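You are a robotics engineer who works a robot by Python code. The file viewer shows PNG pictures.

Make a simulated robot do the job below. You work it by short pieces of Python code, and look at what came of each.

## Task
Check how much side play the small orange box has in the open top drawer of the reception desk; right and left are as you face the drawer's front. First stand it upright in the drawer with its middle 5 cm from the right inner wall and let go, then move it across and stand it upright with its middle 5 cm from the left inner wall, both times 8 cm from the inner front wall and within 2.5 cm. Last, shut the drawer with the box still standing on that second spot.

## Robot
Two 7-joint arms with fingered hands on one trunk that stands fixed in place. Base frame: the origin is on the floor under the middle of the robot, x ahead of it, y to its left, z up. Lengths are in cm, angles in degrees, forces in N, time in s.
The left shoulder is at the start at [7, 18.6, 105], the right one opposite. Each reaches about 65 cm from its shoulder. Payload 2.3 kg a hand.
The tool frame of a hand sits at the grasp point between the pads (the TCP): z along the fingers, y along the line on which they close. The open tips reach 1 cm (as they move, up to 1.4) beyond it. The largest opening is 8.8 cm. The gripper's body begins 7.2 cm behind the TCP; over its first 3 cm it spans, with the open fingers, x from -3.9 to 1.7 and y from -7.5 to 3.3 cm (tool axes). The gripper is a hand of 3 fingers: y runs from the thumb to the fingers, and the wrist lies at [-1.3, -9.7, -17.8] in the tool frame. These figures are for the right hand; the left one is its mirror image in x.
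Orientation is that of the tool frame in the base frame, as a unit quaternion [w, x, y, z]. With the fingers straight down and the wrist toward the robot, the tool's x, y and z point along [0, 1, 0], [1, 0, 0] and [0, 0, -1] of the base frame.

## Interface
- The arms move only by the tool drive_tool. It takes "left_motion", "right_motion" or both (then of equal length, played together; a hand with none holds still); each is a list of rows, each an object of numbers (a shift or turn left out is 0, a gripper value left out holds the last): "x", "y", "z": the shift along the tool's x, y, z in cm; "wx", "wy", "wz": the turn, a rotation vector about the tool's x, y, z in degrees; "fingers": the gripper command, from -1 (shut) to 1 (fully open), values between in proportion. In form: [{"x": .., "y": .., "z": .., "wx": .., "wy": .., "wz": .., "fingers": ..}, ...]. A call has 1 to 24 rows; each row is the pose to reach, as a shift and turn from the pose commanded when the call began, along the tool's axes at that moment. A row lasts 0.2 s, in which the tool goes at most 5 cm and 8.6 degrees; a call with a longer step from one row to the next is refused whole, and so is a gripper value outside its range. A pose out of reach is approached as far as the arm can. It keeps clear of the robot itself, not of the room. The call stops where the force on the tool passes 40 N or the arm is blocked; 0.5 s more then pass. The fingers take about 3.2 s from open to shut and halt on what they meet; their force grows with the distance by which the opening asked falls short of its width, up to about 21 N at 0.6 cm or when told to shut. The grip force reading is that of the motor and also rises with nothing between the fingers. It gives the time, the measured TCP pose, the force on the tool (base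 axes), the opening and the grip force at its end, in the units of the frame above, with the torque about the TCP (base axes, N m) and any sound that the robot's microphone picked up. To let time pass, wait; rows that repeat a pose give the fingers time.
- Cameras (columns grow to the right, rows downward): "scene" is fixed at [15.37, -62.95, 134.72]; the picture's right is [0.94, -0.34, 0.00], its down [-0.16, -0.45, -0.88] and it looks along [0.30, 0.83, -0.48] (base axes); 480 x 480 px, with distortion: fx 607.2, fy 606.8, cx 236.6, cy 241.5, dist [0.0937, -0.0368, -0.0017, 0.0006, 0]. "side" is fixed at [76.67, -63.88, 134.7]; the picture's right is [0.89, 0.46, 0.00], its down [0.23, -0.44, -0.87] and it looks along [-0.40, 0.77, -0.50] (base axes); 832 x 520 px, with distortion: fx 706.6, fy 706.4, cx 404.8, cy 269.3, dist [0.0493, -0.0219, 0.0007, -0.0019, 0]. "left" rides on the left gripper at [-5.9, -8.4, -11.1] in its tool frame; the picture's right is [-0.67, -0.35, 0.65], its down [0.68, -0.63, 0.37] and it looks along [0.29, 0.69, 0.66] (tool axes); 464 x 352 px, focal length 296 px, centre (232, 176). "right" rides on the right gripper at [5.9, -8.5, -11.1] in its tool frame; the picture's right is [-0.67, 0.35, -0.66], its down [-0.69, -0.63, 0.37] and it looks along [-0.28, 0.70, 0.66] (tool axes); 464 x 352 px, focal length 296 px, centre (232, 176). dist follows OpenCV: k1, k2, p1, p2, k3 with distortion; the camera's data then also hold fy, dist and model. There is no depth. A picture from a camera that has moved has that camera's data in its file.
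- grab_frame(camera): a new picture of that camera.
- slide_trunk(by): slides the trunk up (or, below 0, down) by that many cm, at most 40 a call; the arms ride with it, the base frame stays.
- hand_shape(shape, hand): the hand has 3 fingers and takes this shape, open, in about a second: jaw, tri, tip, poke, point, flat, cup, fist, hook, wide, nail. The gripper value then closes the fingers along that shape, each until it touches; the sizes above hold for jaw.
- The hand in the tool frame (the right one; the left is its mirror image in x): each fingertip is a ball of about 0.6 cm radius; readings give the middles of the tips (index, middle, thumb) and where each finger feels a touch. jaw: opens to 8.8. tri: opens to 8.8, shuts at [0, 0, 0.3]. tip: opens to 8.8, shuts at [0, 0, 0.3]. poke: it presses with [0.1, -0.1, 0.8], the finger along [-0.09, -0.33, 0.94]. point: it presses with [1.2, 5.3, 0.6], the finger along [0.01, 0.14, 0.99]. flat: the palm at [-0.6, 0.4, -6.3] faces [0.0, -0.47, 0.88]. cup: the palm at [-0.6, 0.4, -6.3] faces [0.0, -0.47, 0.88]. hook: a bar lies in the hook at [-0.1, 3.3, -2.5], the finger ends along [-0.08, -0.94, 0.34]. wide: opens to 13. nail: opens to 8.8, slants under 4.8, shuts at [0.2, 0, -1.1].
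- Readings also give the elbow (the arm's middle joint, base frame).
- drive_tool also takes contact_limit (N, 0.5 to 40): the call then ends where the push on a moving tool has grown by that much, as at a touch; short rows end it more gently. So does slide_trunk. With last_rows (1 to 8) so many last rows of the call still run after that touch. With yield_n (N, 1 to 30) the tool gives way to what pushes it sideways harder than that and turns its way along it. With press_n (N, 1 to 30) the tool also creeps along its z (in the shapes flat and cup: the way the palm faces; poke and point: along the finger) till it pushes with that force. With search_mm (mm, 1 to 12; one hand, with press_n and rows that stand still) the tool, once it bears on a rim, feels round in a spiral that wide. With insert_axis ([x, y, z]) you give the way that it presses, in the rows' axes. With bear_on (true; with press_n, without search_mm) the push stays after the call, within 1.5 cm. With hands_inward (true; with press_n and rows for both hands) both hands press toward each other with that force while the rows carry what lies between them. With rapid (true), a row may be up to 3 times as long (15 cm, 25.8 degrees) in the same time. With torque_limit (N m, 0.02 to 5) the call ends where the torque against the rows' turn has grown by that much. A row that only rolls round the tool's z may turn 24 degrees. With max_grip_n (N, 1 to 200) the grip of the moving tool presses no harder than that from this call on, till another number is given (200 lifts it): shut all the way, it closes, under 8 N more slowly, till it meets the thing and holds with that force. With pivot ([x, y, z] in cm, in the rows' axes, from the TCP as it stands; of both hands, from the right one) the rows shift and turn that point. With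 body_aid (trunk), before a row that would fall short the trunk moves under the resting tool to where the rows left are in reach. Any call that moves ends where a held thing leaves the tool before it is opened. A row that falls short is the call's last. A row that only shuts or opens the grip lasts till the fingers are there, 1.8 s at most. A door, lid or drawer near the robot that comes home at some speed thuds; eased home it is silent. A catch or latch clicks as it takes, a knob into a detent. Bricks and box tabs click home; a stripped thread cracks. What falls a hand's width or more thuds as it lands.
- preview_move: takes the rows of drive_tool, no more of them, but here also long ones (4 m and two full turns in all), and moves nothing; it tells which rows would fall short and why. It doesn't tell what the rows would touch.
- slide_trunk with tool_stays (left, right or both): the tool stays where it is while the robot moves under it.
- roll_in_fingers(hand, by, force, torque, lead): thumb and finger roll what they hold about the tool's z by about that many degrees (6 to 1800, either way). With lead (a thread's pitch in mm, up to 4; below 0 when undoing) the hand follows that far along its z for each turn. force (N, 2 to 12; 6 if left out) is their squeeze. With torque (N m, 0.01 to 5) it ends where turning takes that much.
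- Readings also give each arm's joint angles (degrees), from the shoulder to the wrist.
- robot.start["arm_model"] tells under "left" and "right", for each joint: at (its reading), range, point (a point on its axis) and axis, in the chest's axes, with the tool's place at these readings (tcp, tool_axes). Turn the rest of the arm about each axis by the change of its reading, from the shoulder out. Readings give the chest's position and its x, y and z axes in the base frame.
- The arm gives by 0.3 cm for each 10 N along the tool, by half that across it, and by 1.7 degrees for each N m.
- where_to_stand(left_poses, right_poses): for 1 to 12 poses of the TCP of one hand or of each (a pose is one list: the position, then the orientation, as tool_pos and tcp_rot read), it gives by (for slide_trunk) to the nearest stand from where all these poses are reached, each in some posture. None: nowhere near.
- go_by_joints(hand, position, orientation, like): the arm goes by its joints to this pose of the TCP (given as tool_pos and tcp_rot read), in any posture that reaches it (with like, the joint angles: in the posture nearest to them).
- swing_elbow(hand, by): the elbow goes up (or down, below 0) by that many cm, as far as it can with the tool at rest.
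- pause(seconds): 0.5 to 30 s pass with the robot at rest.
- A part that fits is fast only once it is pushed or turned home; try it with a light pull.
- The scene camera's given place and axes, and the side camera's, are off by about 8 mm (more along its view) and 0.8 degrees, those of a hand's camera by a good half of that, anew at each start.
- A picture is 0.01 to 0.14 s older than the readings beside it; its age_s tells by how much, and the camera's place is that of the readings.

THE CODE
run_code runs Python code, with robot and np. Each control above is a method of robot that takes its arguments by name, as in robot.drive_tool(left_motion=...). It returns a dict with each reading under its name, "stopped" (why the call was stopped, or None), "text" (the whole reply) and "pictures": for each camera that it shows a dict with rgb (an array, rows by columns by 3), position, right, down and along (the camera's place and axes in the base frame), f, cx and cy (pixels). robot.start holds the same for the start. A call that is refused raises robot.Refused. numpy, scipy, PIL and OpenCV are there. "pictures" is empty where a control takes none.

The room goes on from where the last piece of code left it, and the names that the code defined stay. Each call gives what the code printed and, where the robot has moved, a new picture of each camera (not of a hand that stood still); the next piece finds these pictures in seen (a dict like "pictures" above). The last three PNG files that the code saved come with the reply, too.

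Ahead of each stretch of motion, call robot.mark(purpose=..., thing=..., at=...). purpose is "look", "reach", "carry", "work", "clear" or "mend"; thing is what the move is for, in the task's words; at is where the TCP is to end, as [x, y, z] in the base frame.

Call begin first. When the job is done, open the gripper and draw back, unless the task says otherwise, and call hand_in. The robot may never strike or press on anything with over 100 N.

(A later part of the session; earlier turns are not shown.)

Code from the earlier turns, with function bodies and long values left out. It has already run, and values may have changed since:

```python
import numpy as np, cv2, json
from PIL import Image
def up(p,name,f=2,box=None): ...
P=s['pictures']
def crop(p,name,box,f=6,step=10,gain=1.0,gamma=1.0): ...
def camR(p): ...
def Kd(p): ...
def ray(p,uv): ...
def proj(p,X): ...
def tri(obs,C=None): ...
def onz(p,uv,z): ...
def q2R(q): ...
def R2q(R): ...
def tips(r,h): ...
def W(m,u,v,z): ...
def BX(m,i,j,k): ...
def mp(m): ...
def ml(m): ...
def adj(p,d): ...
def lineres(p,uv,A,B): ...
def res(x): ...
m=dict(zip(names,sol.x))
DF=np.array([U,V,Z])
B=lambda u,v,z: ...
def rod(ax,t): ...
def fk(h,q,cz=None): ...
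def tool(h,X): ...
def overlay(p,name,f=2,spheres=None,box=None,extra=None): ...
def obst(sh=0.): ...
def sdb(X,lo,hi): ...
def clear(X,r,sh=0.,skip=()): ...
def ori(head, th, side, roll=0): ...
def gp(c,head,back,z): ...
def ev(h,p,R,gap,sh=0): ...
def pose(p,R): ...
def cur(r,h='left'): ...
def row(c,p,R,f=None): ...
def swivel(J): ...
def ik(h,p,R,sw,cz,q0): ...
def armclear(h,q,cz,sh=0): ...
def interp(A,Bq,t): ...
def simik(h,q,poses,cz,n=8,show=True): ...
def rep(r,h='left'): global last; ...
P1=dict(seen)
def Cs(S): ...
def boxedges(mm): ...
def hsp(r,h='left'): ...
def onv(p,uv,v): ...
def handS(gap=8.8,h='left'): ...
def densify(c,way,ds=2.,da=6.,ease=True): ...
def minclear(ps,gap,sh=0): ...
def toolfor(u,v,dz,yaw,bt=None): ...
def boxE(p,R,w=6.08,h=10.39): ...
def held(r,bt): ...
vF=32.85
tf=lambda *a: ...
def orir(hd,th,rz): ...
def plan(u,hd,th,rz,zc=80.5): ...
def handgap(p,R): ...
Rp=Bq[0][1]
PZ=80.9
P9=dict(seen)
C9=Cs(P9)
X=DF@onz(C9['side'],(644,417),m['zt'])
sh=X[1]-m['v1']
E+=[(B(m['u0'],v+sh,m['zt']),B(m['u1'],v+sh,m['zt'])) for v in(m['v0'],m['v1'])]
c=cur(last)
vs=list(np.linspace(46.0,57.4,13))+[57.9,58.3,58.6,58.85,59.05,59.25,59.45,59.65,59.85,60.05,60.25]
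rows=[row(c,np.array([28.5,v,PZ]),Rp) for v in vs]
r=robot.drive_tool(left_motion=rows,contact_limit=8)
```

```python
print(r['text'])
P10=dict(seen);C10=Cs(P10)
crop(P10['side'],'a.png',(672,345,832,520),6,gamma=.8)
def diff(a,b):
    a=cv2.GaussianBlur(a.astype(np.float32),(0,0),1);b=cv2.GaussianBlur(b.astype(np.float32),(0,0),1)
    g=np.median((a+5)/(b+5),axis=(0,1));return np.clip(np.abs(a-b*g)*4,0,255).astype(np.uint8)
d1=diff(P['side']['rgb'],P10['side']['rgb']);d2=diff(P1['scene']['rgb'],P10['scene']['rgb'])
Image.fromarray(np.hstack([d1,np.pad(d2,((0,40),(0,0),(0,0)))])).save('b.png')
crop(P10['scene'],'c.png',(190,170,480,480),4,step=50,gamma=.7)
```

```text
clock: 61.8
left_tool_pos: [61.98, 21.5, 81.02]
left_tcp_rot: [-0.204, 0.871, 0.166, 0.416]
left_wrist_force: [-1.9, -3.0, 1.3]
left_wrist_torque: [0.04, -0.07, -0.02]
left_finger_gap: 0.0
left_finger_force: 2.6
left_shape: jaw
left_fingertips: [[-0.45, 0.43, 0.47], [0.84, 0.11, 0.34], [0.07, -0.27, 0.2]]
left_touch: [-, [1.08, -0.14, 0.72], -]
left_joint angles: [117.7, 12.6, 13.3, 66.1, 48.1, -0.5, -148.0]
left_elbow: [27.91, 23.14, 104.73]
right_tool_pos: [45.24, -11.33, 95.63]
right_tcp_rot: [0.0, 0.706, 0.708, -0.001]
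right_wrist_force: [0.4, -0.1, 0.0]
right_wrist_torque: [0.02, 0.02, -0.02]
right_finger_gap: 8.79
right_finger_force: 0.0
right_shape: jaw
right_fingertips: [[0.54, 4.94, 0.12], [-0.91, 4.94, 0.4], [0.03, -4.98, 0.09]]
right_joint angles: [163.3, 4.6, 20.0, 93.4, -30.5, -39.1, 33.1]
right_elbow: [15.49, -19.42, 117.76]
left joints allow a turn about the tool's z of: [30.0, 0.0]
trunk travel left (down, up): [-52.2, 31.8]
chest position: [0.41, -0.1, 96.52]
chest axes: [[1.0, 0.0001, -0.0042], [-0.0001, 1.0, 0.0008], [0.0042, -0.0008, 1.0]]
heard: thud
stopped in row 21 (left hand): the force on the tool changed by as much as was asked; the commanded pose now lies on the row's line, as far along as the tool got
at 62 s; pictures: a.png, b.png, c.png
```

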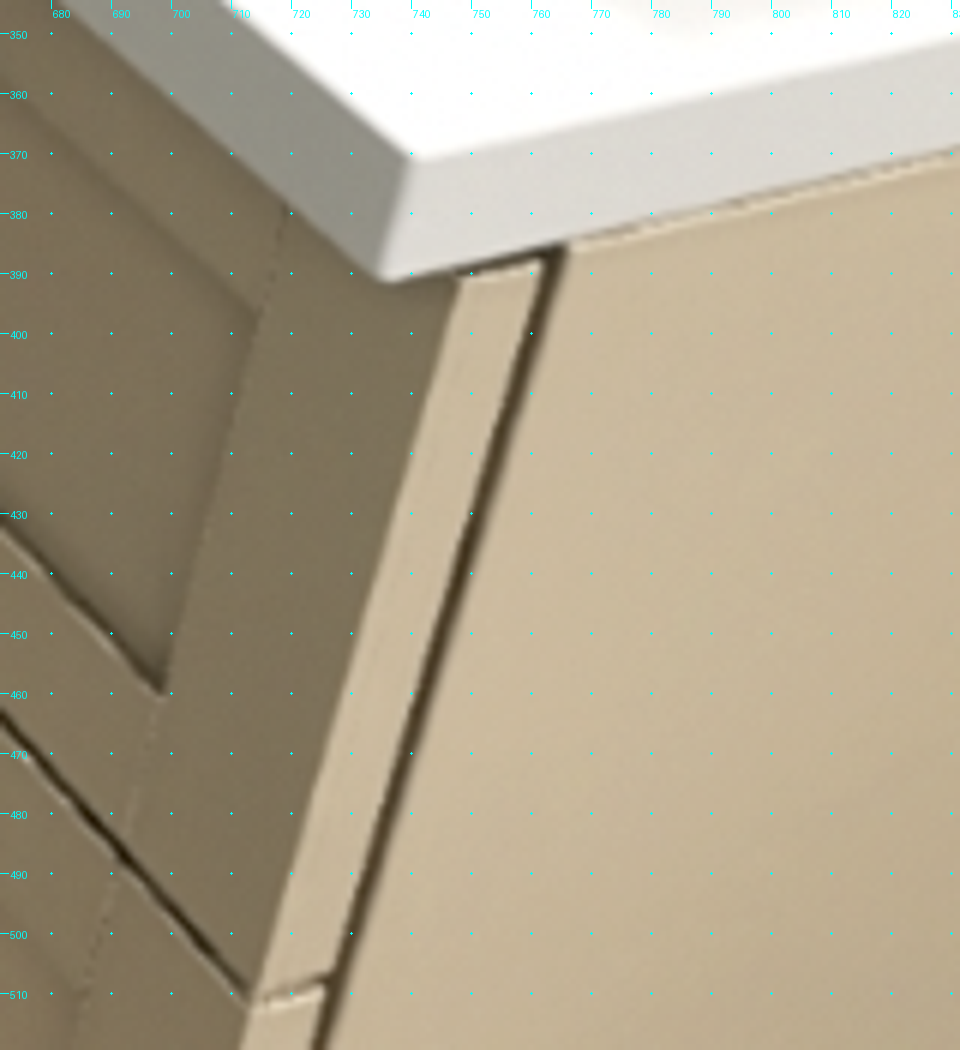

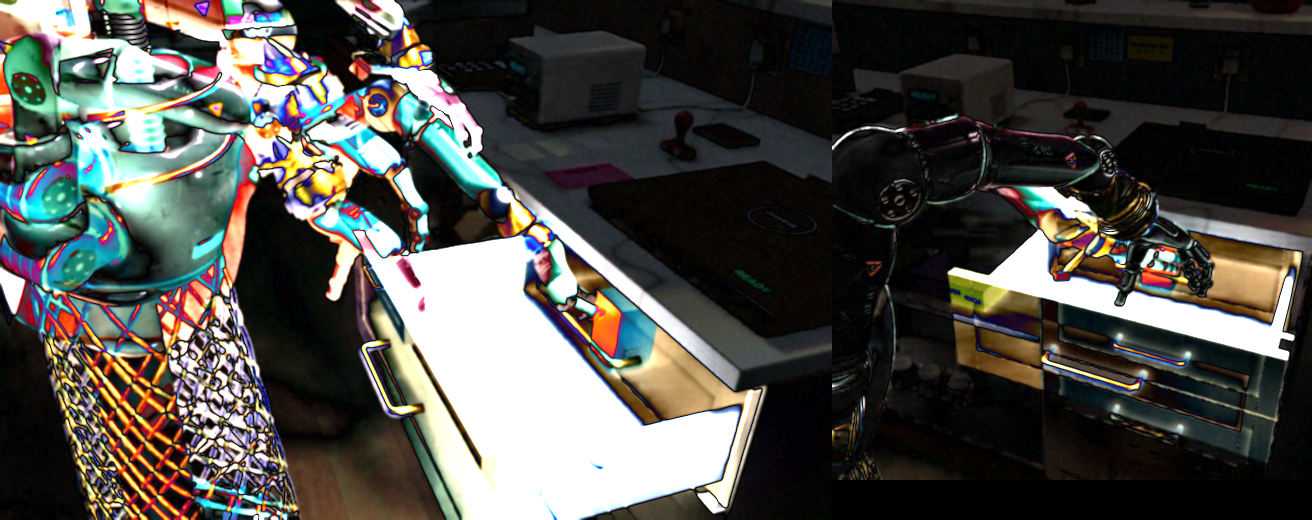

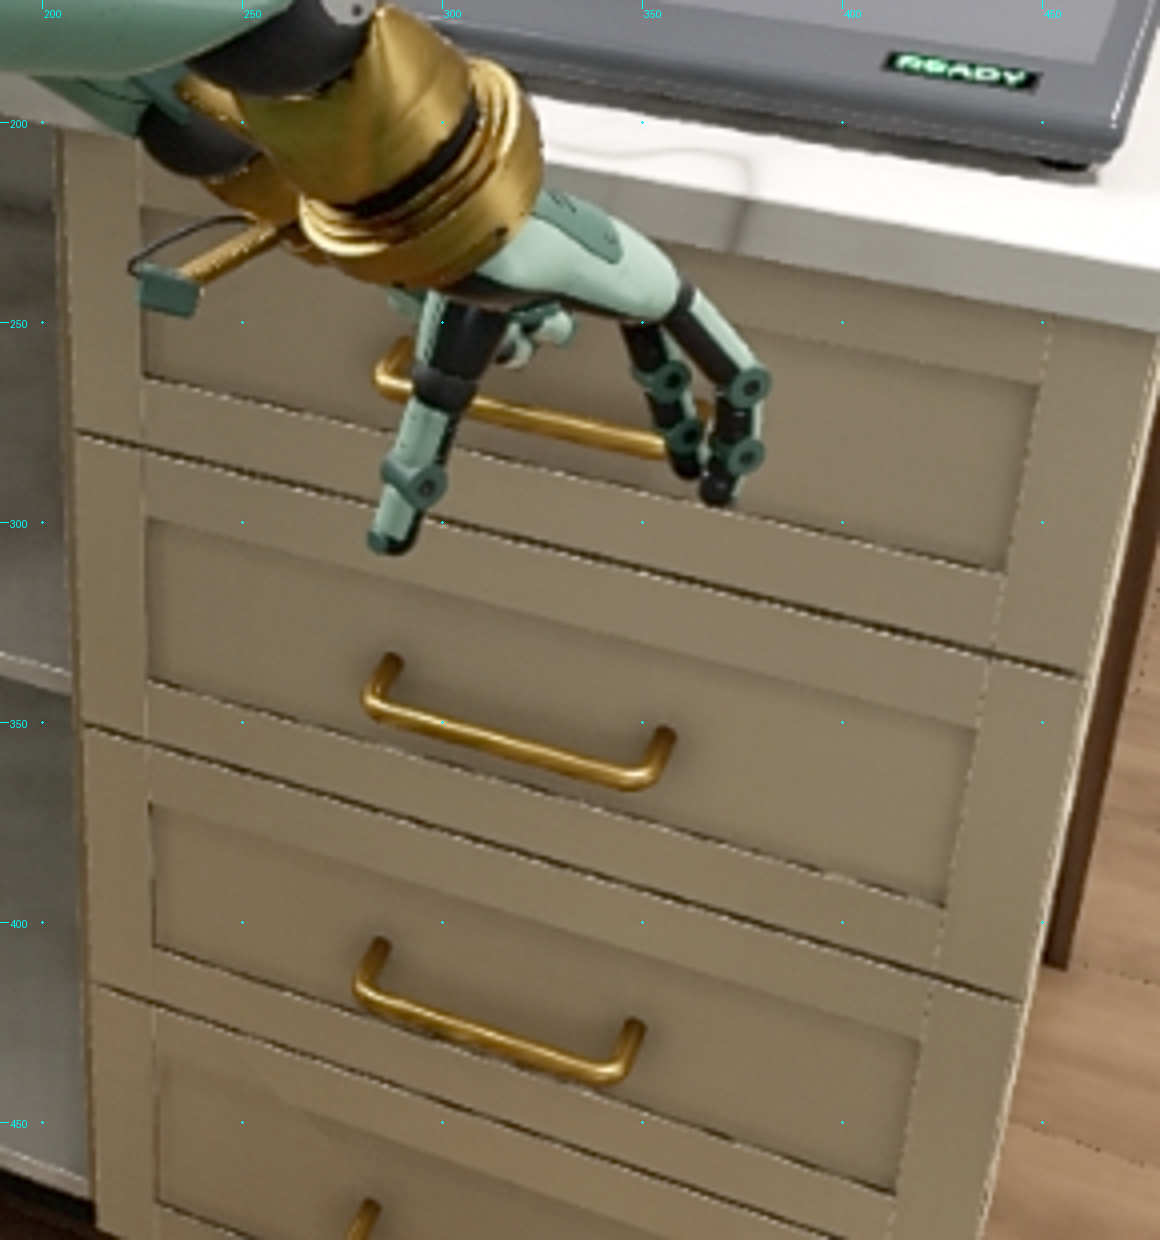

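```python
c=cur(last)
END=(np.array([27.5,45.5,84.5]),c[1])
ps=densify(c,[END],1.6,5)
fs=np.clip(np.linspace(-1.5,1,len(ps)),-1,1)
rows=[row(c,*x,f=f) for x,f in zip(ps,fs)]
print([ev('left',*x,round(4.4*(f+1),1),29.9)[0][0] for x,f in zip(ps,fs)])
pv=robot.preview_move(left_motion=rows)['text'].split('\n')[0];print(pv)
if pv.startswith('every'):
    robot.mark(purpose='clear',thing='the shut top drawer',at=pose(*END)[:3])
    r=robot.drive_tool(left_motion=rows);rep(r)
```

```text
[0.48, 1.53, 1.89, 2.31, 3.41, 4.79, 5.99, 7.18, 8.28, 9.21, 9.89]
every row is in reach
stopped None t 66.5 uvz [27.48 45.62 84.24] head 82.7 pitch 35.0 roll -12.6
 q [136.0, 15.4, 30.1, 107.9, 43.8, 31.7, -140.5] elbow [  0.29  33.35 111.05] chest [0.38, -0.04, 96.52] F [0.1, 0.2, -0.5] gap 8.11 grip 0.0
   left joints allow a turn about the tool's z of: [10.0, -180.0]
at 67 s; pictures: scene, left, side
```

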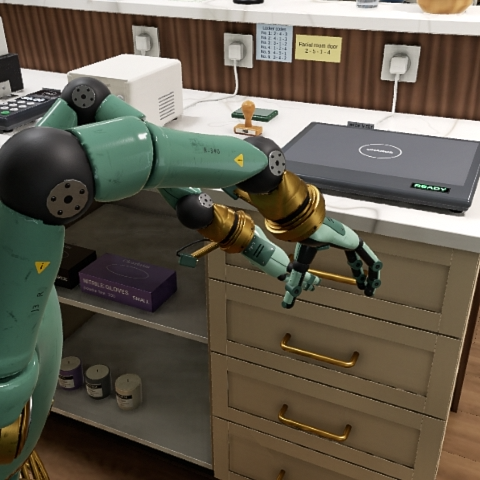

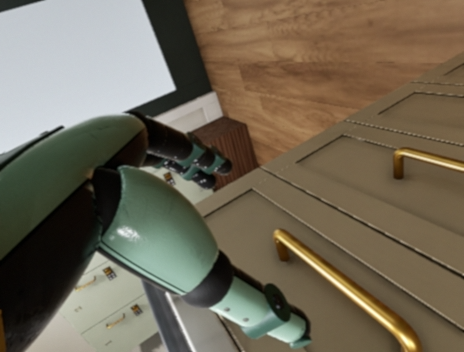

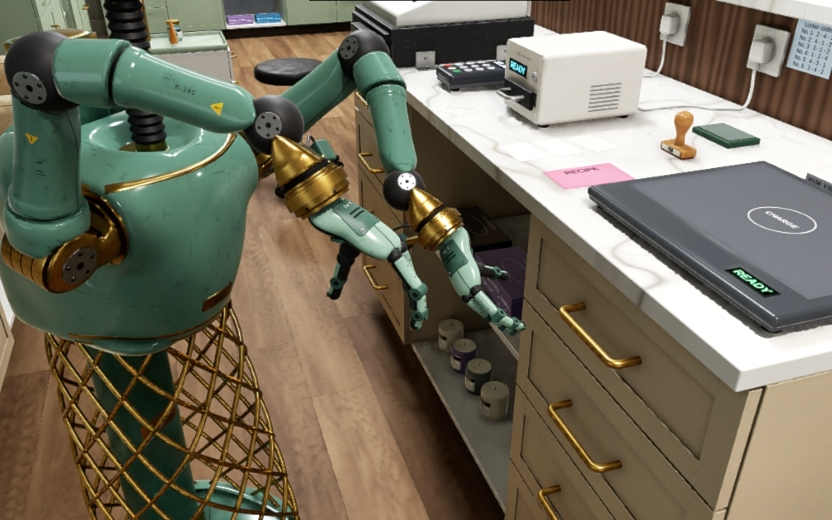

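Request:
hand_in()

```text
Handed in.
```

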